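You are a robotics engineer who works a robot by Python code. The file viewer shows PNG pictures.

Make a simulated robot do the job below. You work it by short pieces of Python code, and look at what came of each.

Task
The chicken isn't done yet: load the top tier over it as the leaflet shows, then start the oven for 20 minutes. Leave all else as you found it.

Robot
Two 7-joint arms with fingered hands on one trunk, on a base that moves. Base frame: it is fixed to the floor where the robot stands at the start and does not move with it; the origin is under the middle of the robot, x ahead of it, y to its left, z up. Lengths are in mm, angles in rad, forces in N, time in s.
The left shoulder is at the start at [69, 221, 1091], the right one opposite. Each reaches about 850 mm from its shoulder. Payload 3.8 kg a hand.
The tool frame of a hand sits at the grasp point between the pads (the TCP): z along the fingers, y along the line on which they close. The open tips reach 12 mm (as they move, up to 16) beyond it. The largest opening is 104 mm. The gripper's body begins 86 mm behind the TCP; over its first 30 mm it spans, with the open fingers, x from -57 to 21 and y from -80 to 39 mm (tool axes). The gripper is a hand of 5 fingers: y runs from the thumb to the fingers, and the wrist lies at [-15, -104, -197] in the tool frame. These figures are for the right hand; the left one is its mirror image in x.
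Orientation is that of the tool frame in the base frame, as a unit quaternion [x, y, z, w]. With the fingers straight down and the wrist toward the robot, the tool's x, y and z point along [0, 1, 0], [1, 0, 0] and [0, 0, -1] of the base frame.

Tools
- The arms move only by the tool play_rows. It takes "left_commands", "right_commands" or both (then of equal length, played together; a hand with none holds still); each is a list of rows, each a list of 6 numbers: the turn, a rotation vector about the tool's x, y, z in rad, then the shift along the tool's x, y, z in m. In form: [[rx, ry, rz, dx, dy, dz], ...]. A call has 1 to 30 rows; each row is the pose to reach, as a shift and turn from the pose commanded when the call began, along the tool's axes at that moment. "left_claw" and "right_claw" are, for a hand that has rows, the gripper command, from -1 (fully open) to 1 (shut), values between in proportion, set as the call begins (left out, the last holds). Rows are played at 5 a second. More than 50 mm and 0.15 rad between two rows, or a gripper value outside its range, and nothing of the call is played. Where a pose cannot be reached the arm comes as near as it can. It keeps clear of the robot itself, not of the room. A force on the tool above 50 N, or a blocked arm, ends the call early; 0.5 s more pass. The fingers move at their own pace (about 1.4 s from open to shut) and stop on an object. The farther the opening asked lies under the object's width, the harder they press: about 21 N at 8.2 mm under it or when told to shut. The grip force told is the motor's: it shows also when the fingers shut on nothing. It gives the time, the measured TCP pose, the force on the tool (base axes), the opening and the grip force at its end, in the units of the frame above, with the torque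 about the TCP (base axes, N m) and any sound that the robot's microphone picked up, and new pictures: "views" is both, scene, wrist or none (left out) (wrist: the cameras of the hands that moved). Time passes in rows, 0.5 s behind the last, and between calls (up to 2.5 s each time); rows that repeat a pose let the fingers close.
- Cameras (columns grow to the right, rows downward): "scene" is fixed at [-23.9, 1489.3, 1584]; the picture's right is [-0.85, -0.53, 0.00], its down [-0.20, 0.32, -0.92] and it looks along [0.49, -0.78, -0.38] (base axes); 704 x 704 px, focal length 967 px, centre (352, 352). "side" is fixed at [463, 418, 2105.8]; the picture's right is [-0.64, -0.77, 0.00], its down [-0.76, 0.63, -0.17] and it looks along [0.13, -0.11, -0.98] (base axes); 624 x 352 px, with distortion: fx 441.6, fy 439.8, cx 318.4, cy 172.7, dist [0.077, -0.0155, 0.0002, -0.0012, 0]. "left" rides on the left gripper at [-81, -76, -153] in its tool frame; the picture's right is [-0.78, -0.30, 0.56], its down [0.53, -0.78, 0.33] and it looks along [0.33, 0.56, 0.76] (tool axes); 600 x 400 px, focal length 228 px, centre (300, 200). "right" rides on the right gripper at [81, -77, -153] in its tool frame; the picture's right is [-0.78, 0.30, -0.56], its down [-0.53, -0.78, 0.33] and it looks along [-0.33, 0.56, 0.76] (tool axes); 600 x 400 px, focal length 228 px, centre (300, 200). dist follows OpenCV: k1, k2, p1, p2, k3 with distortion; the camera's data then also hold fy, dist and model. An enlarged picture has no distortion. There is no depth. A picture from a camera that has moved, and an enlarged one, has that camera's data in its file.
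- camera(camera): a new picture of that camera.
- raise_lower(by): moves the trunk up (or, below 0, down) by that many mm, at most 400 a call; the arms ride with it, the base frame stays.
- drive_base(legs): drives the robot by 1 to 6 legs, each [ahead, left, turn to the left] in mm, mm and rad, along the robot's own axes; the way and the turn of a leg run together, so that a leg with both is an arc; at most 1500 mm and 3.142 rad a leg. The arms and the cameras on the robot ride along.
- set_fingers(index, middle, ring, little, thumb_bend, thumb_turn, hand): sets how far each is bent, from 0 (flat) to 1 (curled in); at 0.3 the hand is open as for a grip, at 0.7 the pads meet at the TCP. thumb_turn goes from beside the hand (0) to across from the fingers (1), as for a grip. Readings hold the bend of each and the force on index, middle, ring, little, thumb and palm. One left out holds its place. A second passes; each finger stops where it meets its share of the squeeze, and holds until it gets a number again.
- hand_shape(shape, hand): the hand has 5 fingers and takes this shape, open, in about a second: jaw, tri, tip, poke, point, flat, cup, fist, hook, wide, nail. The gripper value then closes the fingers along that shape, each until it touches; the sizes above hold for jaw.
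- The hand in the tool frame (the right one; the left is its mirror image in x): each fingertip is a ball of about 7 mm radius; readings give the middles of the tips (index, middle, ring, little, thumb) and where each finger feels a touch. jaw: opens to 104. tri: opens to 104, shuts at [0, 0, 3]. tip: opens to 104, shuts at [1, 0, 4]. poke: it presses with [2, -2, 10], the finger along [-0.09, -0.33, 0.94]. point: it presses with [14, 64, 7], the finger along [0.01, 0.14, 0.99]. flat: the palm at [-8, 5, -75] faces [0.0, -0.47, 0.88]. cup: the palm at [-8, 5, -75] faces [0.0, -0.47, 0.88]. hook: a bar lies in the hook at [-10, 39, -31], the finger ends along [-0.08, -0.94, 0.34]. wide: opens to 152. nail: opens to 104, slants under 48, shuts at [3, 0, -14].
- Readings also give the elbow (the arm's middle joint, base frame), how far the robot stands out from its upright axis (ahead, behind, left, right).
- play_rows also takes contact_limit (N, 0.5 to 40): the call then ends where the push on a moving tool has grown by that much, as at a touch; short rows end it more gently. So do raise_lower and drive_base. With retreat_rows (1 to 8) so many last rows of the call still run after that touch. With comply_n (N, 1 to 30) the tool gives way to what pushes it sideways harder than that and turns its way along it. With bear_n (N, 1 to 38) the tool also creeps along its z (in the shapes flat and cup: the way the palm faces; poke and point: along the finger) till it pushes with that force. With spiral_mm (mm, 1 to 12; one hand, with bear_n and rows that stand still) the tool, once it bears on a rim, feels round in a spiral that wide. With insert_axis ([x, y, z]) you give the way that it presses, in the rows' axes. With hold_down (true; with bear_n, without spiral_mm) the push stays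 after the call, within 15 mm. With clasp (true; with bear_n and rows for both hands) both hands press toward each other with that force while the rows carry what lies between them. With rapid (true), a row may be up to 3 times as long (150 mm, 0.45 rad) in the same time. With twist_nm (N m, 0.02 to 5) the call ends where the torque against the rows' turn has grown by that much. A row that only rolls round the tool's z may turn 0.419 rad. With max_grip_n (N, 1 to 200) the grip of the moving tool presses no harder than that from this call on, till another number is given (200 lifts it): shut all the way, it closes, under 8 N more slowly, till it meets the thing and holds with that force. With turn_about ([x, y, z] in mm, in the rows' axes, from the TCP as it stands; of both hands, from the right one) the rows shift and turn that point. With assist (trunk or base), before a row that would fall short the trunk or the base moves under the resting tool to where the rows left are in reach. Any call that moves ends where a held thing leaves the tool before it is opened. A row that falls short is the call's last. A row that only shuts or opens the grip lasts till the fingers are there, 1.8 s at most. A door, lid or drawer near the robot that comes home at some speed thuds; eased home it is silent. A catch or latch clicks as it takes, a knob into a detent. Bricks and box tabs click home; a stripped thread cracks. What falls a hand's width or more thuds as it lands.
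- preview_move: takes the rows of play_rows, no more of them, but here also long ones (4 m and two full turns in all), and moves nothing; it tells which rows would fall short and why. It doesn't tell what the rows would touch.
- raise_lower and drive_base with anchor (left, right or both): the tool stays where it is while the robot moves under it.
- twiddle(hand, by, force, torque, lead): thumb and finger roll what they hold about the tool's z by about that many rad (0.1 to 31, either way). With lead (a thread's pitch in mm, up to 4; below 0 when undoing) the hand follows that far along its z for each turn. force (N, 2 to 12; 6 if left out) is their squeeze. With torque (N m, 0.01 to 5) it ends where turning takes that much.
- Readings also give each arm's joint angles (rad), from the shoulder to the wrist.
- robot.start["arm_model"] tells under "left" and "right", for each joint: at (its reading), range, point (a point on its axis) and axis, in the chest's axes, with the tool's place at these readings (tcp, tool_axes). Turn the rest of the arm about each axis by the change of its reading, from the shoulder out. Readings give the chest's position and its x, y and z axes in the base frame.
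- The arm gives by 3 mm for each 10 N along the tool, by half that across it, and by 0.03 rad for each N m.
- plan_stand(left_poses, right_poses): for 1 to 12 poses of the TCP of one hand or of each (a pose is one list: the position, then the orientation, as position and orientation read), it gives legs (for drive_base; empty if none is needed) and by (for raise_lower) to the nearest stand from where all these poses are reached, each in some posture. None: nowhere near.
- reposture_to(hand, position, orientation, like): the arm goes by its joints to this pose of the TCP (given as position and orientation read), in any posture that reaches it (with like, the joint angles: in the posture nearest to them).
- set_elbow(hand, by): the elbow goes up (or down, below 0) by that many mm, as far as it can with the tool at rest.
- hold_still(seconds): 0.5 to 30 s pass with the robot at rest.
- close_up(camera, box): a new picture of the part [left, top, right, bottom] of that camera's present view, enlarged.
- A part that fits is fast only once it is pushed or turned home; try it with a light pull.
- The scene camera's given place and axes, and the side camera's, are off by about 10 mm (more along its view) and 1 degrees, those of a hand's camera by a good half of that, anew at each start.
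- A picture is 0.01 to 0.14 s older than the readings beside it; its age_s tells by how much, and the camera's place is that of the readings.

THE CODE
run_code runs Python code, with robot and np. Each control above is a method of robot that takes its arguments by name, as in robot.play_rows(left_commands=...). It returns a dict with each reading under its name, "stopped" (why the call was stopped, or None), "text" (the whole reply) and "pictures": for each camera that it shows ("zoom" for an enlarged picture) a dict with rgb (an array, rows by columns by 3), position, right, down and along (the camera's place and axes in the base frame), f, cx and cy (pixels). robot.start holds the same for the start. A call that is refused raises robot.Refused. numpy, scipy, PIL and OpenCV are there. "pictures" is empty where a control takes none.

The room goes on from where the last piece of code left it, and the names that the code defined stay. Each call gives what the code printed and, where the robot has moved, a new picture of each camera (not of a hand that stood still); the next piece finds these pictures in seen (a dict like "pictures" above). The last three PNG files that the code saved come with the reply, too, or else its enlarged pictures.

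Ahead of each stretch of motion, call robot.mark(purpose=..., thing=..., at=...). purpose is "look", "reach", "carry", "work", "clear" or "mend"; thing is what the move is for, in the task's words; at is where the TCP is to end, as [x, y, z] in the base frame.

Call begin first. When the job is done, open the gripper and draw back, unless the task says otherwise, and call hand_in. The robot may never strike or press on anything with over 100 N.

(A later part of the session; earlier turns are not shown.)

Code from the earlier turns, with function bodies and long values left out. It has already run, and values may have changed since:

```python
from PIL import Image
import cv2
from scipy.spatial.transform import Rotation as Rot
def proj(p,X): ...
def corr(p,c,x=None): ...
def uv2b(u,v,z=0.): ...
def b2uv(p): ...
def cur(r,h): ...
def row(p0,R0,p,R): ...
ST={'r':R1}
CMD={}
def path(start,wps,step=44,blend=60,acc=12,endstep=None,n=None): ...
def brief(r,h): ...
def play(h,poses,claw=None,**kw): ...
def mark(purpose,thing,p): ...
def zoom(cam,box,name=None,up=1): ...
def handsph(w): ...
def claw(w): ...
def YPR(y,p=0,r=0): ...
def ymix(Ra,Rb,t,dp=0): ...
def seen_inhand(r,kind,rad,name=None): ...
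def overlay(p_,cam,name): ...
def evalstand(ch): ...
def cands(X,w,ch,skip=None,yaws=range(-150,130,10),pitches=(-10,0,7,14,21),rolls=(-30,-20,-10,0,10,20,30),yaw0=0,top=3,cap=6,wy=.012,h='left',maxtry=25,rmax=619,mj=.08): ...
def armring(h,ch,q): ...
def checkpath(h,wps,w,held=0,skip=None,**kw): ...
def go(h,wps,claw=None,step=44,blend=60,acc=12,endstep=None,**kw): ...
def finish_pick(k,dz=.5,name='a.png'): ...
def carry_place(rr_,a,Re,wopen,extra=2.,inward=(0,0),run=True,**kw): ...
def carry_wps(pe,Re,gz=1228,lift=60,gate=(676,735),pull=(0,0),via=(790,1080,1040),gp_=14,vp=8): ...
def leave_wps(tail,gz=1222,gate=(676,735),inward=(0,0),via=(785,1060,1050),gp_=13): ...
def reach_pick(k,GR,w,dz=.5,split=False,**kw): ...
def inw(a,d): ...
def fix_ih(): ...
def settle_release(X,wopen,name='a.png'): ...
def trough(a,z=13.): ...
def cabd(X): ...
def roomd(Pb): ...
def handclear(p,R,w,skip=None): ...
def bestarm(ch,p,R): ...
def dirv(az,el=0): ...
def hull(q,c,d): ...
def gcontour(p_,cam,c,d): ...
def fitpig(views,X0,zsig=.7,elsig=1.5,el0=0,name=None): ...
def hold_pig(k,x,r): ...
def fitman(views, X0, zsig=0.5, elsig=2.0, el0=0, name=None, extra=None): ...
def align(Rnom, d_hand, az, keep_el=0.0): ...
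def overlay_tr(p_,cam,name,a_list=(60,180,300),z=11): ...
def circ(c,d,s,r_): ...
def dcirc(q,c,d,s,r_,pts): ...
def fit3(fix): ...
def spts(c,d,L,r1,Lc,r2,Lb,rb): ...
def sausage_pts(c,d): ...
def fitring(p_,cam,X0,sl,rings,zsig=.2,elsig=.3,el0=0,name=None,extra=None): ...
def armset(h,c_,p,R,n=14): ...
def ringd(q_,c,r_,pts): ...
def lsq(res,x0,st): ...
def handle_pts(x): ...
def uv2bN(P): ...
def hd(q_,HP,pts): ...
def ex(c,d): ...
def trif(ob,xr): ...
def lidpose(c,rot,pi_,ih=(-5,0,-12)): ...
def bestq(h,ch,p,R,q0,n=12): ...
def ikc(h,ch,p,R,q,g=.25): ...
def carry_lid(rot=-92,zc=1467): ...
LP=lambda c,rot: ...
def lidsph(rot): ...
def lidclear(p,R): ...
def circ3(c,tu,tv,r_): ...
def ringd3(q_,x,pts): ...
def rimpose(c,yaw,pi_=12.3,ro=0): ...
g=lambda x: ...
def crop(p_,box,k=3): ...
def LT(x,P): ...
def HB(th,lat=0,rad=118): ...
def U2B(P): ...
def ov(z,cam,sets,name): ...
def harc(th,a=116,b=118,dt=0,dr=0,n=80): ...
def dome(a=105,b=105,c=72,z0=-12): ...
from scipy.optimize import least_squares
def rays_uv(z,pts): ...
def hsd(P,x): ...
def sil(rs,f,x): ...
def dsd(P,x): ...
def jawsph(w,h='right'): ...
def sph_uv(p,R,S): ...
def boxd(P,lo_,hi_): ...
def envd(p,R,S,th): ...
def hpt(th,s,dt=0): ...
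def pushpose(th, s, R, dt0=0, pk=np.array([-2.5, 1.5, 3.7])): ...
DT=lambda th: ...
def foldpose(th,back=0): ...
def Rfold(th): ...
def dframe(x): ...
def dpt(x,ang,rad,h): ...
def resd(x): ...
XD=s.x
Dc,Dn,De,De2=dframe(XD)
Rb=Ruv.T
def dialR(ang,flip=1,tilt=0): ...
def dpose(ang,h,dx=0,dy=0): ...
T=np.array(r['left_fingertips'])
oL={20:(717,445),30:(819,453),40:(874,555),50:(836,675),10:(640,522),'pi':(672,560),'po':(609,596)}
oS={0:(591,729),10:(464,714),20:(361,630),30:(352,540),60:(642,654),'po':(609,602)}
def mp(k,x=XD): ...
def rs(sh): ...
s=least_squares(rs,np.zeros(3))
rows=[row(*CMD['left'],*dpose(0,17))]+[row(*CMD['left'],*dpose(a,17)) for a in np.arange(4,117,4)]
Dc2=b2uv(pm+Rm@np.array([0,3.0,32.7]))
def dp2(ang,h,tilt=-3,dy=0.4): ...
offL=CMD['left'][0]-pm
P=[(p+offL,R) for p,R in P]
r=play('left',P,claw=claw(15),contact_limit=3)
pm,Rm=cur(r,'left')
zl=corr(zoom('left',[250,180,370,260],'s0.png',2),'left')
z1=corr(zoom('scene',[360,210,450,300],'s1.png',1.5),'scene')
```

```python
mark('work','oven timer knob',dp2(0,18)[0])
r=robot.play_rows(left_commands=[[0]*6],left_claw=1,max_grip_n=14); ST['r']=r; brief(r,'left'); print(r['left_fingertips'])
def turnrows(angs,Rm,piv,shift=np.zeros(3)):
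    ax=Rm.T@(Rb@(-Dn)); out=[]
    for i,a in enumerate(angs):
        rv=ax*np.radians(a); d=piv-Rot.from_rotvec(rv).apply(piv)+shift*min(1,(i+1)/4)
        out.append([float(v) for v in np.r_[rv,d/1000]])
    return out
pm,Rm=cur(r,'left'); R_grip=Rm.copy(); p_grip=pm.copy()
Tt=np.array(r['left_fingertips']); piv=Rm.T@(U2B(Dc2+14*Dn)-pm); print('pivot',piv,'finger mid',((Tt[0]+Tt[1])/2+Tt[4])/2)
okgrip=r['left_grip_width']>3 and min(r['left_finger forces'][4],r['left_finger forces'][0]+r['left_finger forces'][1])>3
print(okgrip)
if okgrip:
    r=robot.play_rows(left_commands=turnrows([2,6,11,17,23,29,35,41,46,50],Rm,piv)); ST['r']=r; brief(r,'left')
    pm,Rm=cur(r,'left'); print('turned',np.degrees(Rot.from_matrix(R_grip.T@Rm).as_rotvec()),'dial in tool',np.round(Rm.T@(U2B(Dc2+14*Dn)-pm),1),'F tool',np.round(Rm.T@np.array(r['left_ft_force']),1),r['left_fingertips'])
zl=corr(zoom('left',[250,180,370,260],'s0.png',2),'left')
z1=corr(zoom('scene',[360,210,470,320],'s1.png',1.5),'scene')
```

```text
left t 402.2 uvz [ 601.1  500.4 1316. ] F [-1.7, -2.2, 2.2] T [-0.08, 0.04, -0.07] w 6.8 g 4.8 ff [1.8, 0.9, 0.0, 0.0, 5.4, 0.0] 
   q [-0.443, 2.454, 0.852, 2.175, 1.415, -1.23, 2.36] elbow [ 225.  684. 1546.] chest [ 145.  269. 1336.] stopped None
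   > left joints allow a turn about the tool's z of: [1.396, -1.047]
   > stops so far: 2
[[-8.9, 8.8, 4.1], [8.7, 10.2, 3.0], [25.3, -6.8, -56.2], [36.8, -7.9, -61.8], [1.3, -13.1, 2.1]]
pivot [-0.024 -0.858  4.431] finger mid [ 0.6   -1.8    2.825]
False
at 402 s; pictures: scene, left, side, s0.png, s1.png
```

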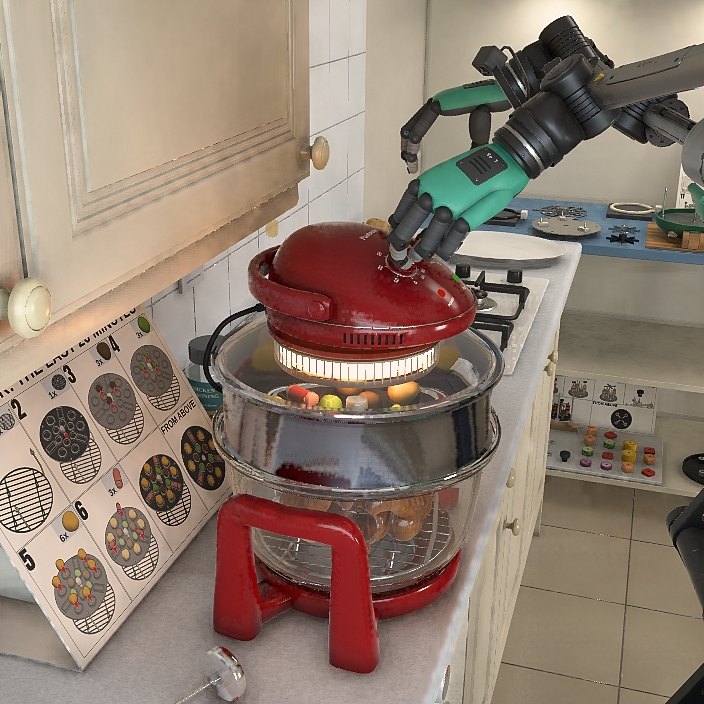

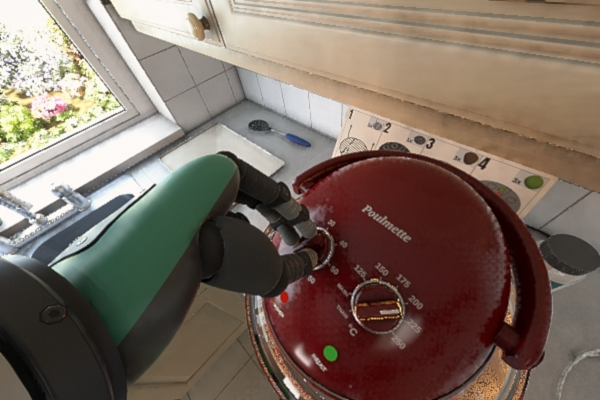

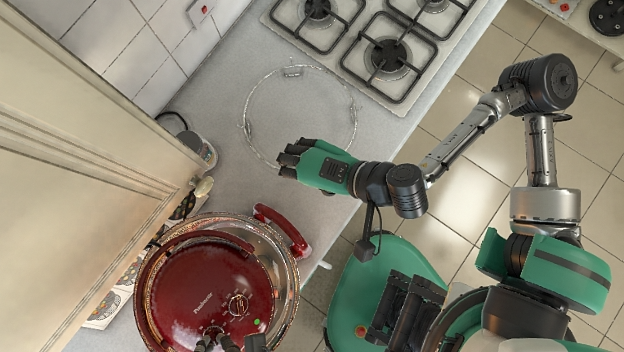

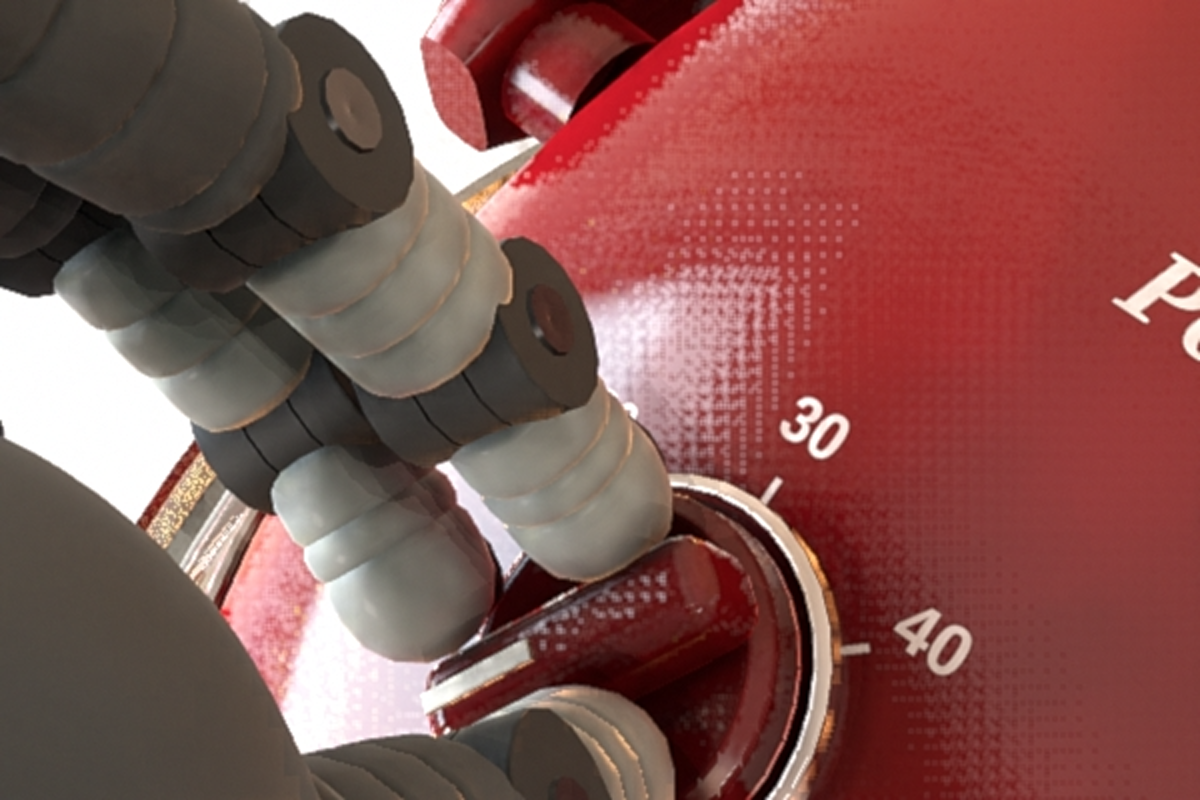

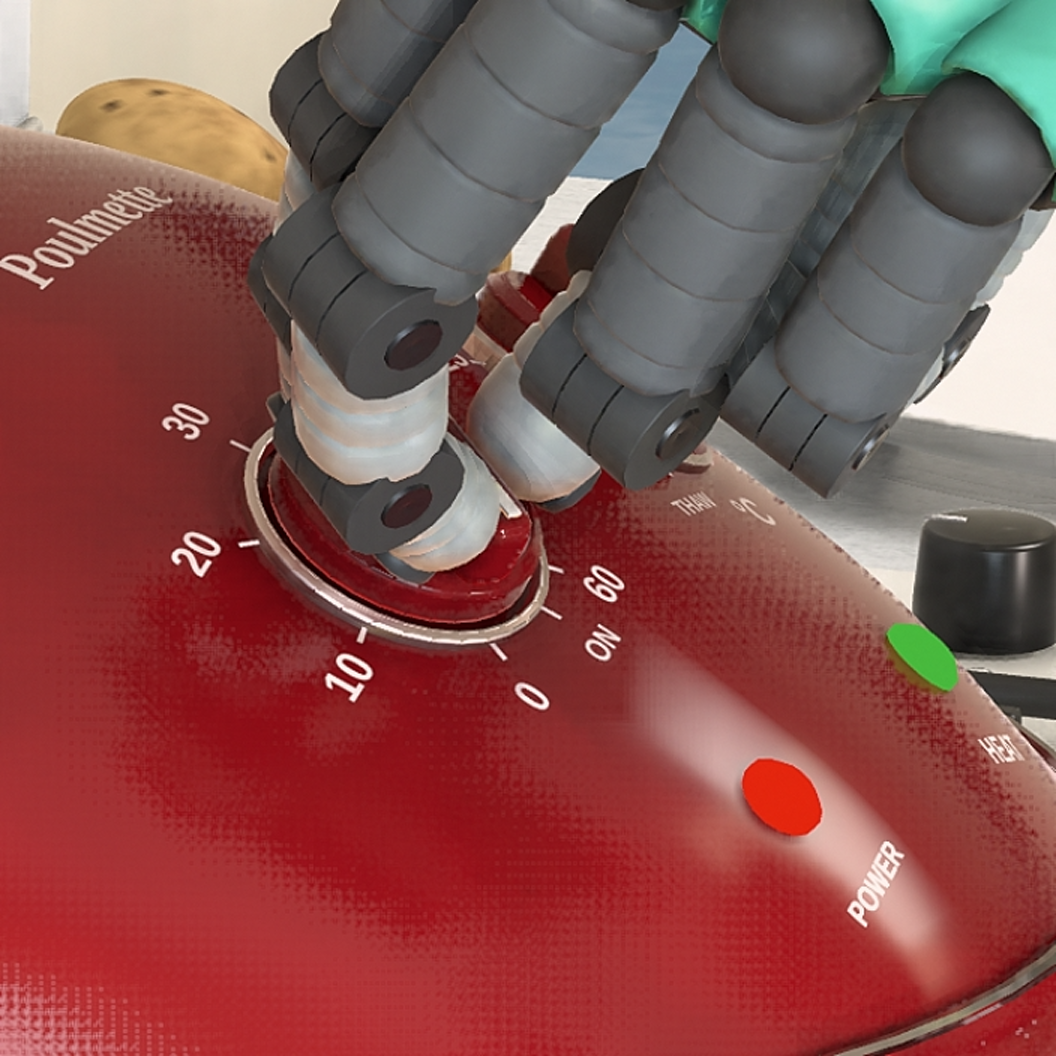

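```python
piv=np.array([0.2,-1.5,3.5])
r=robot.play_rows(left_commands=turnrows([2,6,11,17,23,29,35,41,46,50],Rm,piv,shift=np.array([0,-0.6,0]))); ST['r']=r; brief(r,'left')
pm,Rm=cur(r,'left'); print('turned',np.degrees(Rot.from_matrix(R_grip.T@Rm).as_rotvec()),'dial in tool',np.round(Rm.T@(U2B(Dc2+14*Dn)-pm),1),'F tool',np.round(Rm.T@np.array(r['left_ft_force']),1),r['left_fingertips'])
zl=corr(zoom('left',[250,180,370,260],'s0.png',2),'left')
z1=corr(zoom('scene',[360,210,470,320],'s1.png',1.5),'scene')
```

```text
left t 404.6 uvz [ 600.4  500.2 1315.9] F [-3.2, 1.4, 1.3] T [0.01, 0.07, -0.03] w 6.9 g 5.6 ff [2.9, 1.0, 0.0, 0.0, 5.8, 0.1] 
   q [-0.424, 2.07, 0.724, 2.342, 0.953, -0.768, 1.658] elbow [ 168.  753. 1471.] chest [ 143.  270. 1337.] stopped None
   > left joints allow a turn about the tool's z of: [0.524, -1.92]
   > stops so far: 2
turned [-0.224 -2.426 49.83 ] dial in tool [-0.4  0.1  4.6] F tool [ 1.9 -1.3 -2.9] [[-8.6, 9.3, 3.9], [8.7, 10.2, 3.0], [24.8, -6.4, -58.6], [35.7, -7.3, -65.0], [-0.3, -11.5, 2.9]]
at 405 s; pictures: scene, left, side, s0.png, s1.png
```

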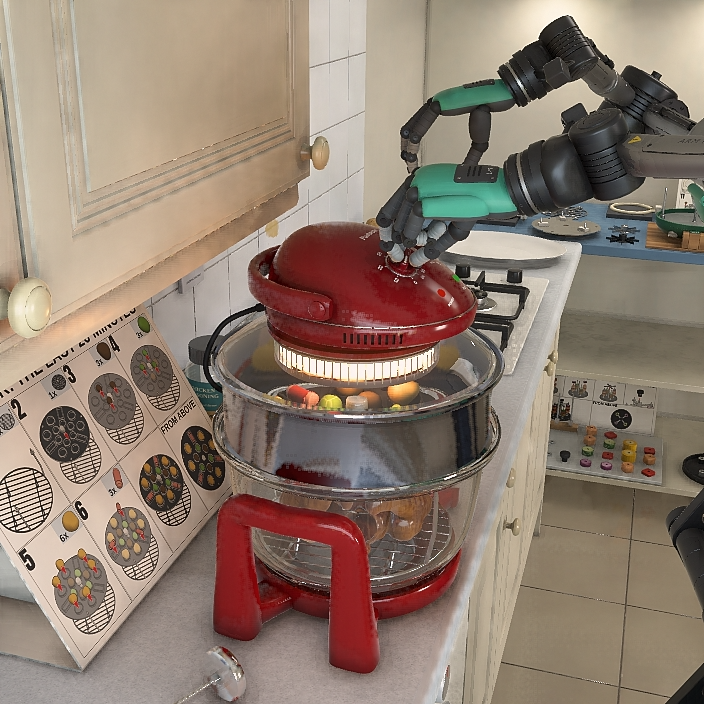

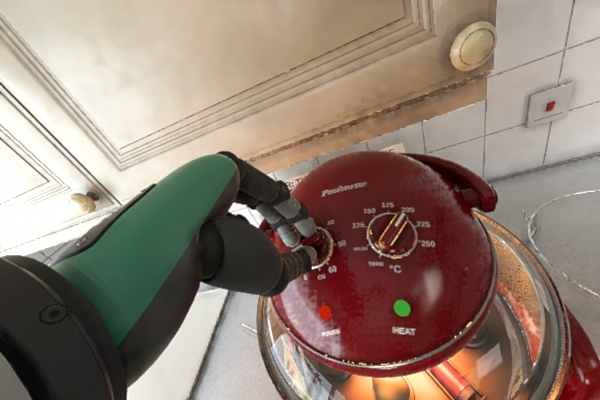

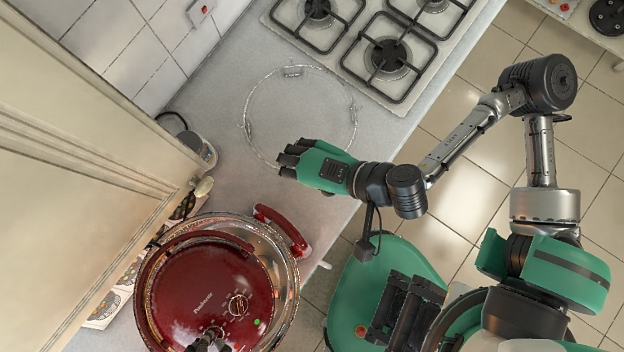

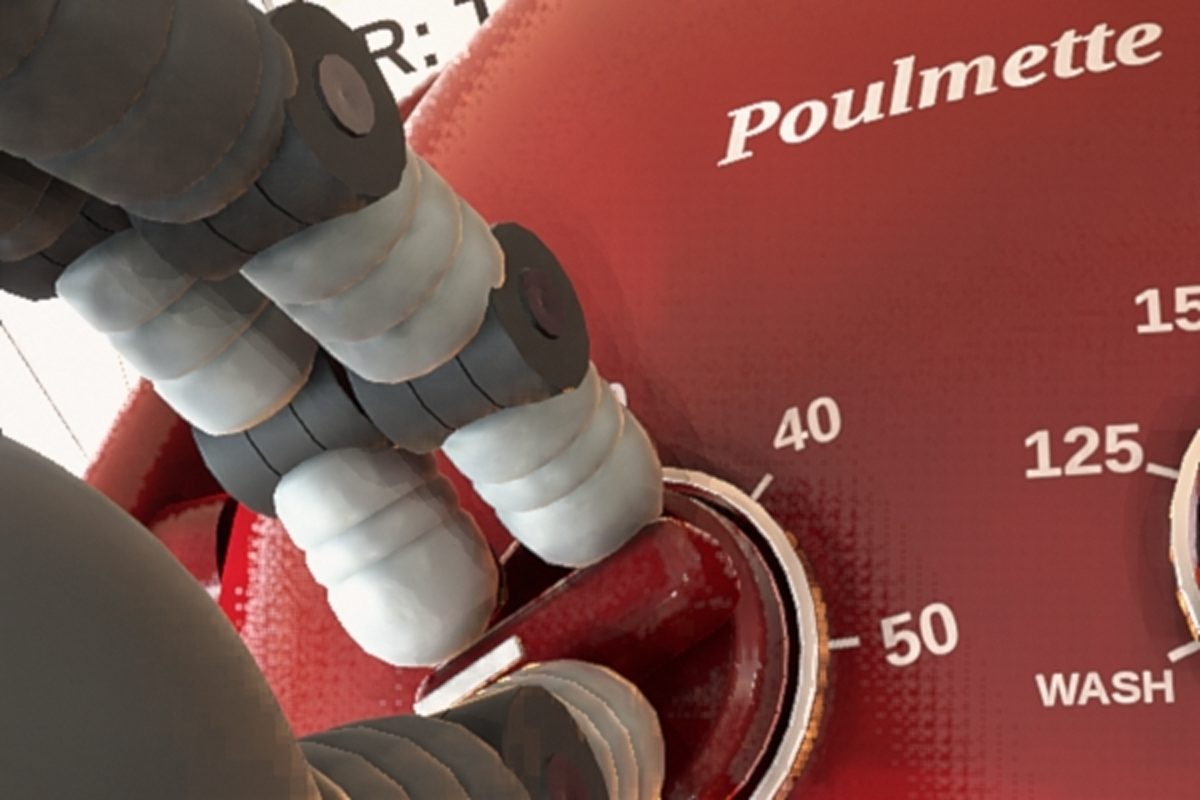

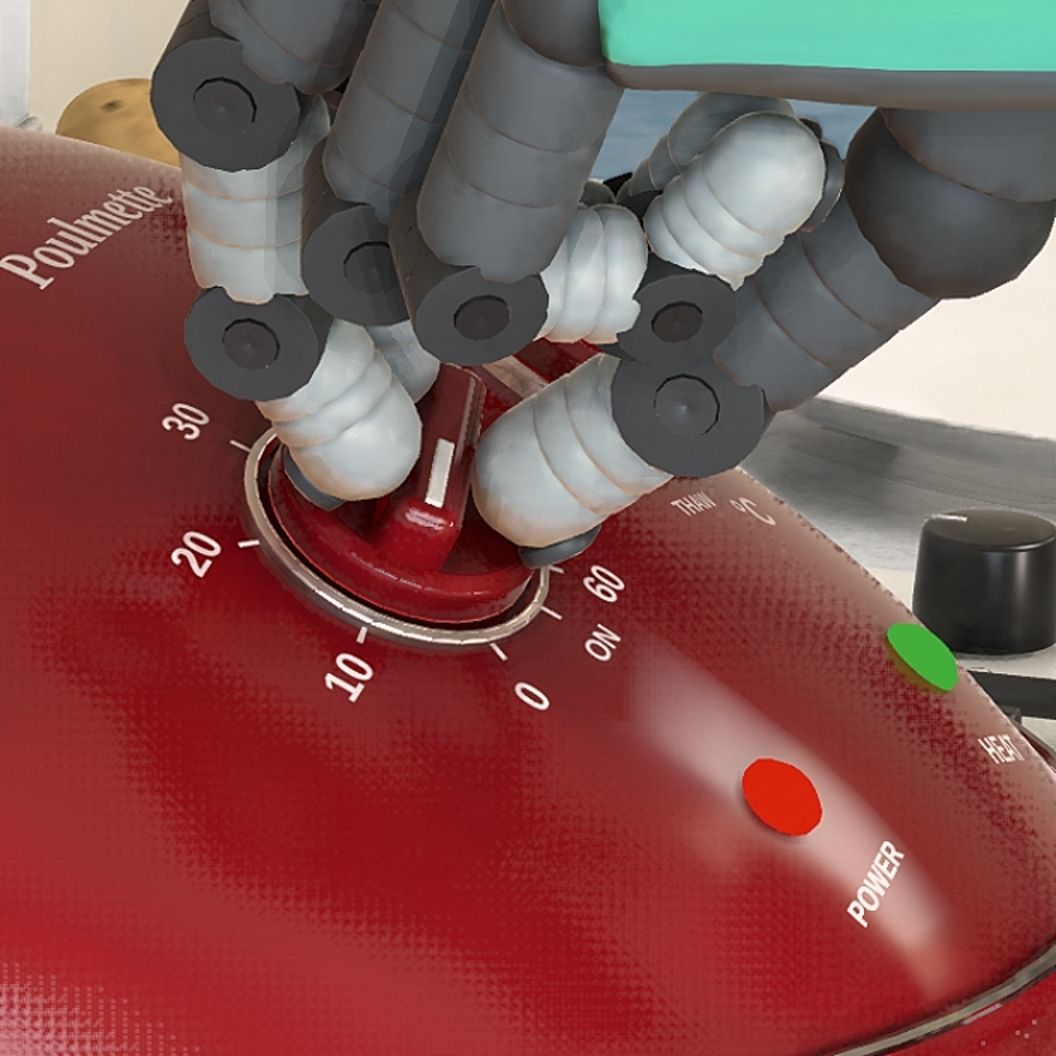

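```python
def readdial(z,o):
    def f(x):
        out=[]
        for k,px in o.items():
            P=dpt(XD,x[0],XD[8],XD[10]) if k=='pi' else dpt(XD,x[0],XD[9],XD[10]) if k=='po' else dpt(XD,k*XD[7],XD[6],0)
            Pb=U2B(P); dist=(Pb-np.array(z['position']))@np.array(z['along'])
            out+=list((np.array(proj(z,Pb)[:2])+x[1:3]-px)*dist/z['f'])
        return np.array(out)
    s=least_squares(f,[50,0,0]); return np.round(s.x,1),np.round(s.fun,2)
print(readdial(z1,{0:(500,650),10:(363,635),20:(248,544),30:(238,445),60:(555,569),'pi':(443,441),'po':(434,503)}))
piv=np.array([0.0,-0.7,3.5])
rows=turnrows([2,6,11,17,23,29,35,41,46,50,53,56],Rm,piv)
print(robot.preview_move(left_commands=rows)['text'])
```

```text
(array([ 46.6,   2.2, -21.2]), array([-0.21,  0.33, -0.  , -0.11,  0.1 , -0.17,  0.14,  0.13, -0.25, -0.13,  0.21,  0.14,  0.03, -0.19]))
every row is in reach
left fingertips at the last pose, as now bent (base frame): [[453.0, 628.0, 1316.0], [461.0, 642.0, 1320.0], [426.0, 672.0, 1367.0], [427.0, 683.0, 1373.0], [442.0, 645.0, 1308.0]]
at 405 s; pictures: scene, side
```

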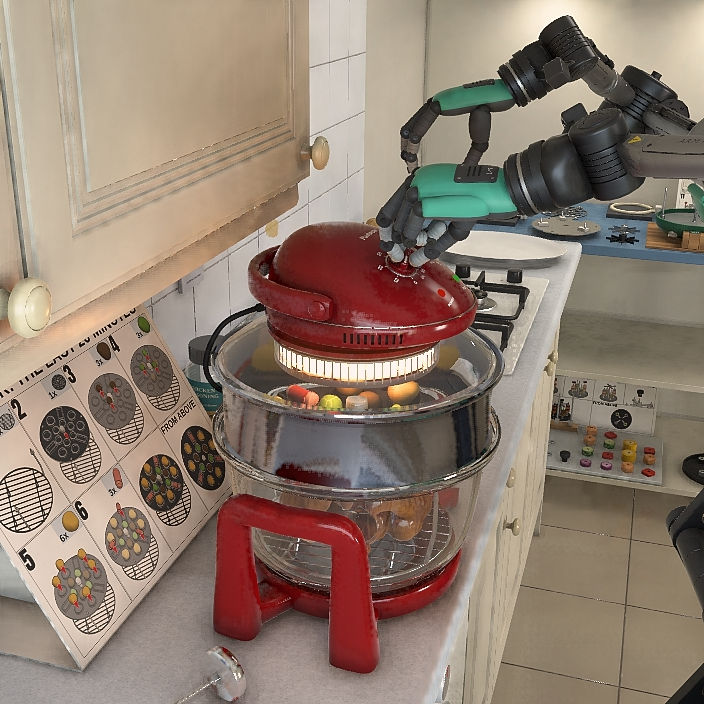

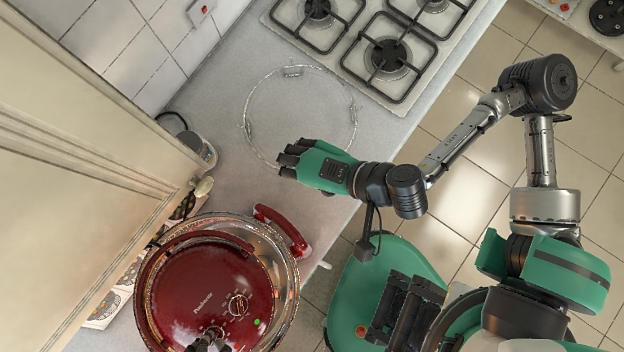

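```python
R_mid=Rm.copy()
r=robot.play_rows(left_commands=turnrows([2,6,11,17,23,29,35,41,46,50,53,54.5],Rm,piv,shift=np.array([0.3,-0.2,0]))); ST['r']=r; brief(r,'left')
pm,Rm=cur(r,'left'); print('turned',np.degrees(Rot.from_matrix(R_mid.T@Rm).as_rotvec()),'dial in tool',np.round(Rm.T@(U2B(Dc2+14*Dn)-pm),1),'F tool',np.round(Rm.T@np.array(r['left_ft_force']),1),r['left_fingertips'])
zl=corr(zoom('left',[250,180,370,260],'s0.png',2),'left')
z1=corr(zoom('scene',[360,210,470,320],'s1.png',1.5),'scene')
```

```text
left t 407.4 uvz [ 600.9  500.  1316.2] F [-3.2, 1.4, 4.0] T [0.05, 0.11, 0.05] w 6.8 g 5.1 ff [3.0, 0.9, 0.1, 0.1, 7.8, 0.1] 
   q [-0.665, 1.901, 0.873, 2.086, 2.234, -0.424, -0.548] elbow [ 164.  775. 1415.] chest [ 143.  269. 1337.] stopped None
   > left joints allow a turn about the tool's z of: [2.967, 0.0]
   > stops so far: 2
turned [-0.21  -2.457 54.332] dial in tool [-0.2 -0.3  4.6] F tool [ 0.3 -0.9 -5.2] [[-8.6, 9.3, 3.9], [8.2, 9.7, 2.9], [25.5, -5.6, -59.4], [37.4, -7.2, -65.8], [1.1, -10.7, 2.2]]
at 407 s; pictures: scene, left, side, s0.png, s1.png
```

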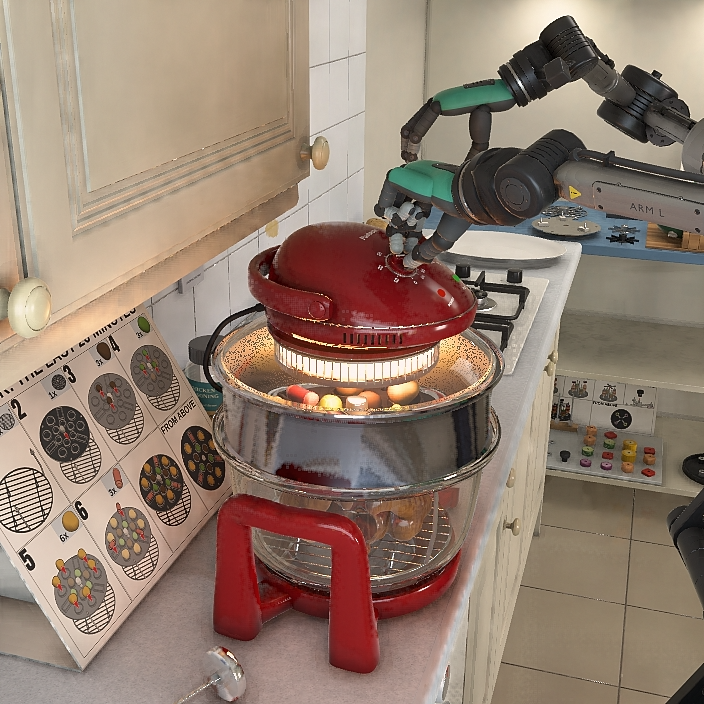

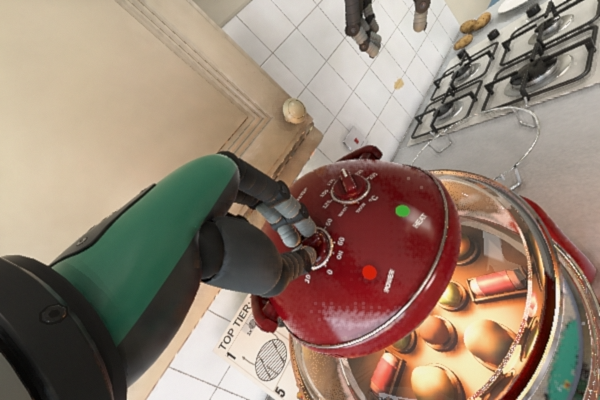

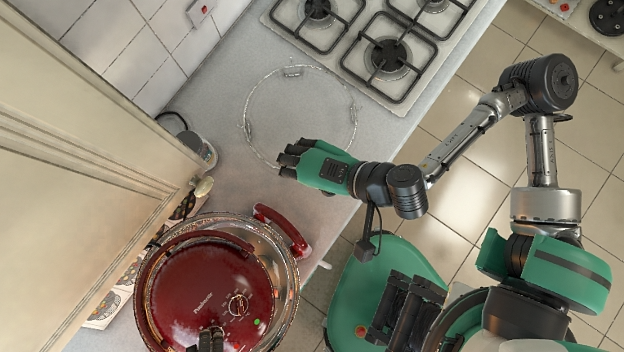

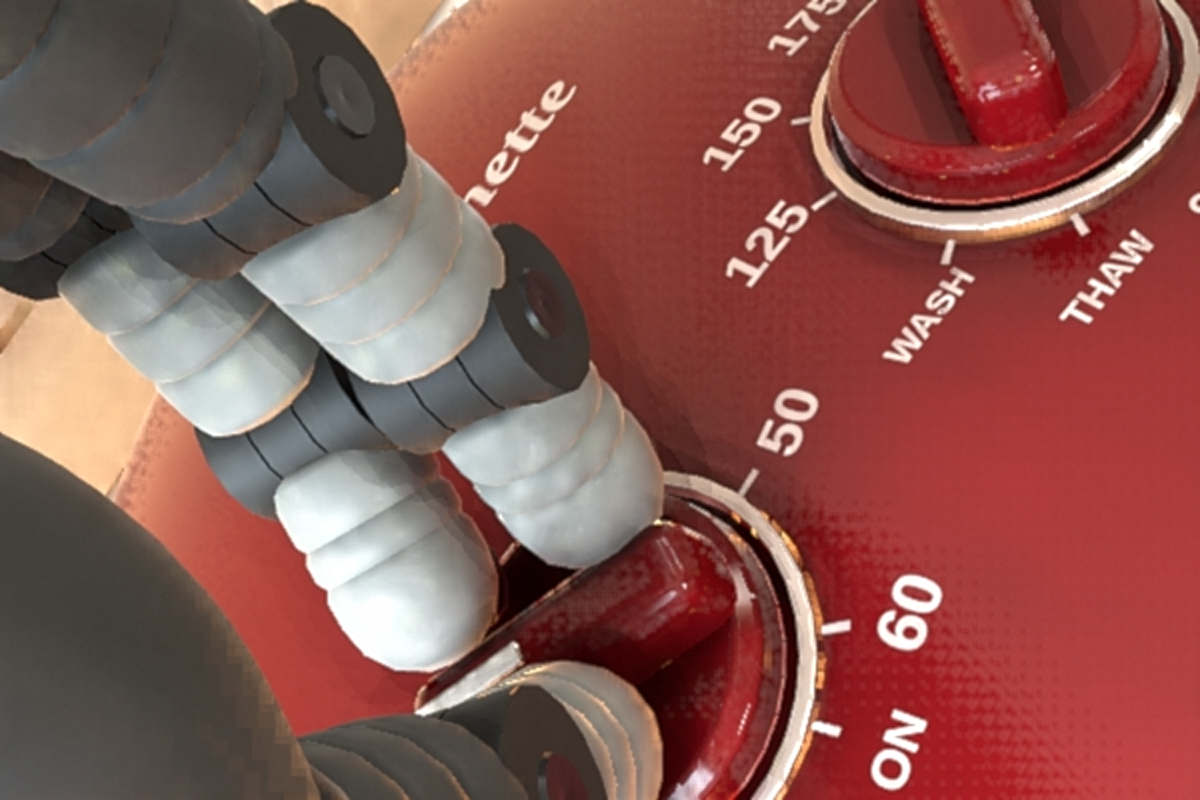

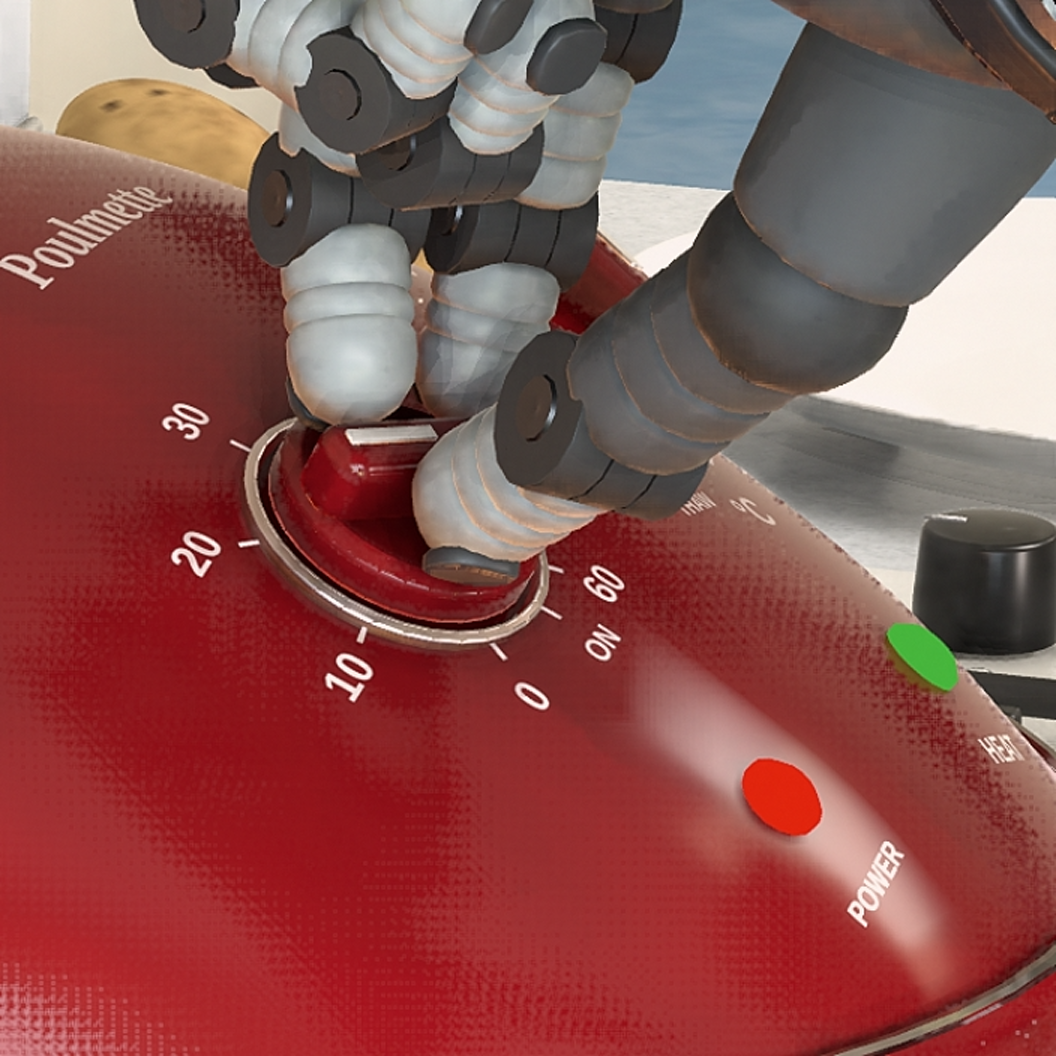

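```python
print(readdial(z1,{0:(500,650),10:(363,635),20:(248,544),30:(238,445),60:(555,569),'pi':(434,432),'po':(349,435)}))
print(readdial(zl,{50:(748,481),60:(836,627),'pi':(517,655),'po':(420,714)}))
```

```text
(array([100. ,   3.2, -21.1]), array([-0.11,  0.33,  0.1 , -0.11,  0.2 , -0.17,  0.24,  0.13, -0.14, -0.12, -0.32, -0.11,  0.02,  0.04]))
(array([102.9, -28.4, -20.2]), array([-0.19,  0.08,  0.1 ,  0.17,  0.22, -0.34, -0.11,  0.08]))
at 407 s; pictures: none, as the robot has not moved
```

```python
CMD['left']=(pm.copy(),Rm.copy()); nB=Rb@Dn
parkL=(uv2b(450,690,1350),YPR(-30,22,3))
first=[(pm+nB*d,Rm) for d in (0.5,2.5,7,15)]
rest=path(first[-1],[(pm+nB*55,Rm,30),parkL],step=40,acc=12)
PL=first+rest
for p,R in PL:
    d=envd(p,R,handsph(36),90); print(np.round(b2uv(p)),'door %.0f dome %.0f'%(d[0],d[2]),end=' | ')
pv=robot.preview_move(left_commands=[row(pm,Rm,p,R) for p,R in PL])['text']; print(); print(pv)
if 'every row is in reach' in pv:
    mark('clear','oven timer knob',parkL[0])
    r=play('left',PL,claw=claw(40),max_grip_n=200)
    z1=corr(zoom('scene',[360,210,470,320],'s1.png',1.5),'scene')
    z2=corr(zoom('side',[185,290,275,352],'s2.png',2),'side')
```

```text
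[ 601.  500. 1317.] door 155 dome 3 | [ 600.  501. 1318.] door 156 dome 5 | [ 598.  502. 1322.] door 158 dome 9 | [ 594.  503. 1329.] door 161 dome 17 | [ 590.  506. 1338.] door 166 dome 26 | [ 580.  512. 1355.] door 175 dome 46 | [ 560.  536. 1362.] door 194 dome 63 | [ 538.  568. 1360.] door 215 dome 80 | [ 515.  600. 1357.] door 237 dome 103 | [ 493.  630. 1355.] door 257 dome 129 | [ 475.  655. 1353.] door 274 dome 151 | [ 462.  673. 1351.] door 286 dome 168 | [ 454.  685. 1350.] door 294 dome 179 | [ 450.  690. 1350.] door 298 dome 184 | 
every row is in reach
left fingertips at the last pose, as now bent (base frame): [[261.0, 774.0, 1350.0], [264.0, 789.0, 1351.0], [231.0, 812.0, 1405.0], [230.0, 824.0, 1411.0], [244.0, 787.0, 1343.0]]
left t 412.4 uvz [ 450.6  689.3 1351.1] F [0.3, 0.2, -0.3] T [-0.02, 0.02, 0.05] w 40.3 g 0.2 ff [0.0, 0.0, 0.0, 0.0, 0.0, 0.1] 
   q [-0.377, 1.255, 1.108, 2.072, 1.974, -1.344, -0.347] elbow [  66.  772. 1271.] chest [ 144.  268. 1336.] stopped None
   > left joints allow a turn about the tool's z of: [2.618, -3.665]
   > stops so far: 2
at 412 s; pictures: scene, left, side, s1.png, s2.png
```

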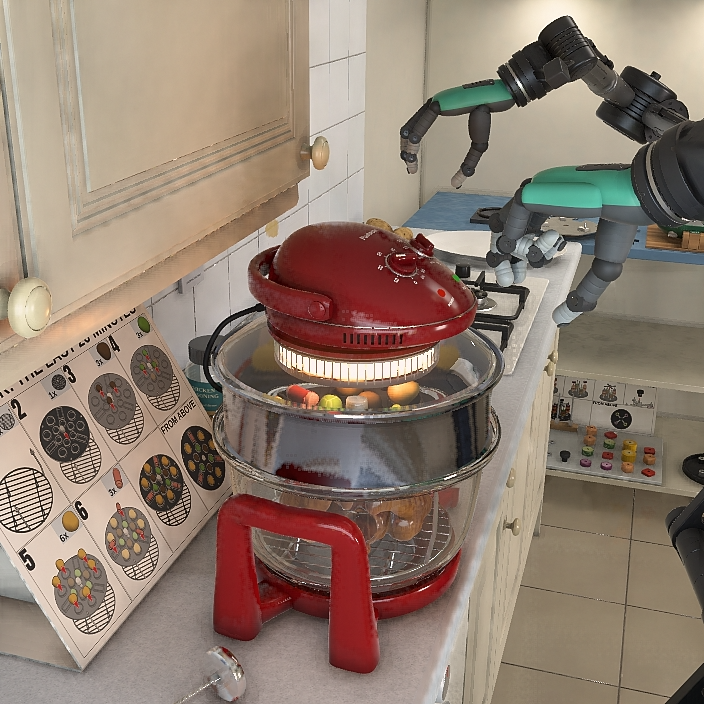

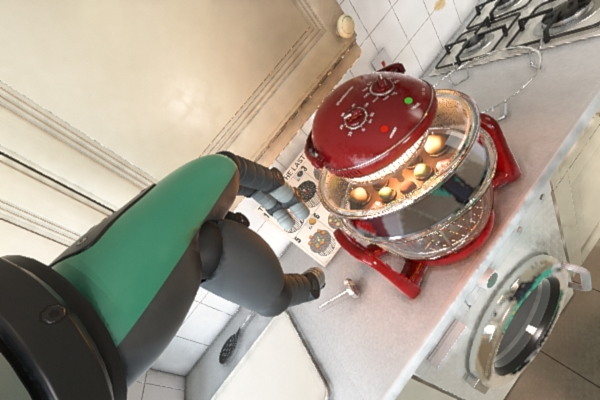

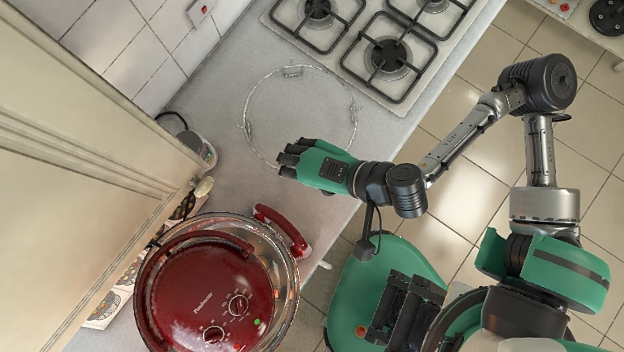

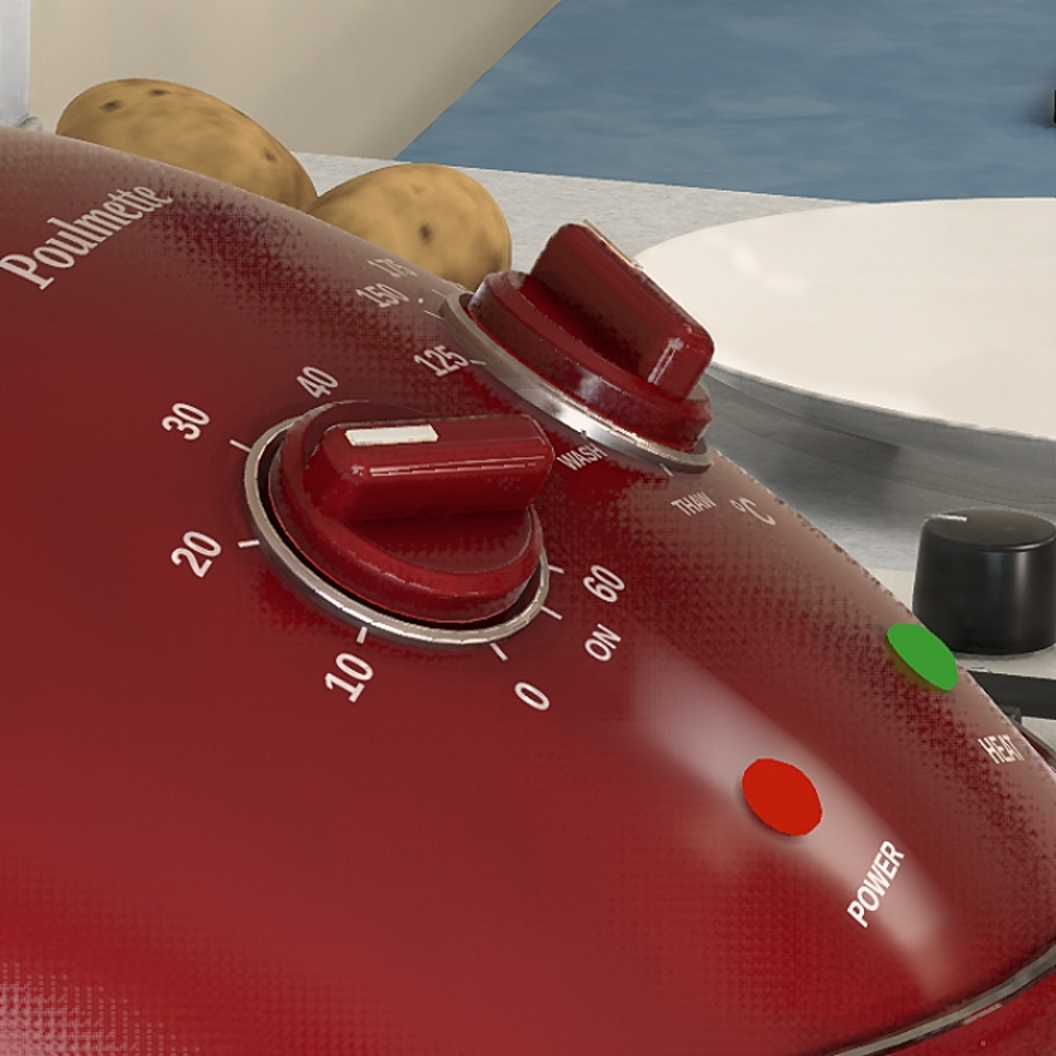

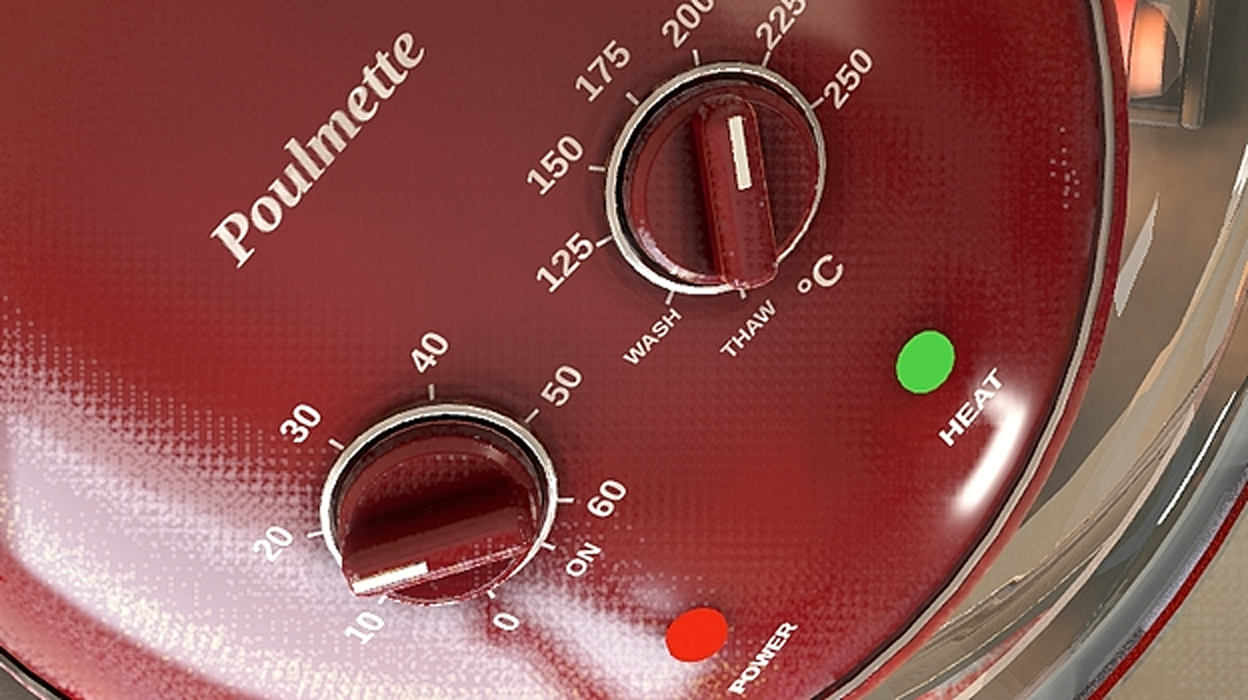

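```python
print(readdial(z2,{20:(314,535),30:(335,444),40:(432,392),50:(532,415),60:(566,500),'pi':(427,567),'po':(354,587)}))
print(readdial(z1,{0:(500,650),10:(363,635),20:(248,544),30:(238,445),60:(555,569),'pi':(434,432),'po':(349,436)}))
a=zoom('left',[300,60,540,300],'s0.png',1.6)
b=zoom('left',[400,200,600,400],'s1.png',1.6)
s0=robot.start['pictures']
now_sc=robot.camera(camera='scene')['pictures']['scene']['rgb']; now_sd=robot.camera(camera='side')['pictures']['side']['rgb']
top=np.hstack([s0['scene']['rgb'],now_sc]); bot=np.hstack([cv2.resize(s0['side']['rgb'],(704,397)),cv2.resize(now_sd,(704,397))])
Image.fromarray(np.vstack([top,bot])).save('s2.png')
```

```text
(array([98.3, -2.6,  5.3]), array([ 0.39, -0.26,  0.3 , -0.08, -0.06,  0.12, -0.1 ,  0.46, -0.22, -0.02, -0.32, -0.28,  0.02,  0.06]))
(array([ 99.5,   3.1, -21.1]), array([-0.12,  0.34,  0.09, -0.11,  0.2 , -0.17,  0.23,  0.13, -0.15, -0.12, -0.32, -0.09,  0.06,  0.01]))
at 412 s; pictures: s0.png, s1.png, s2.png
```

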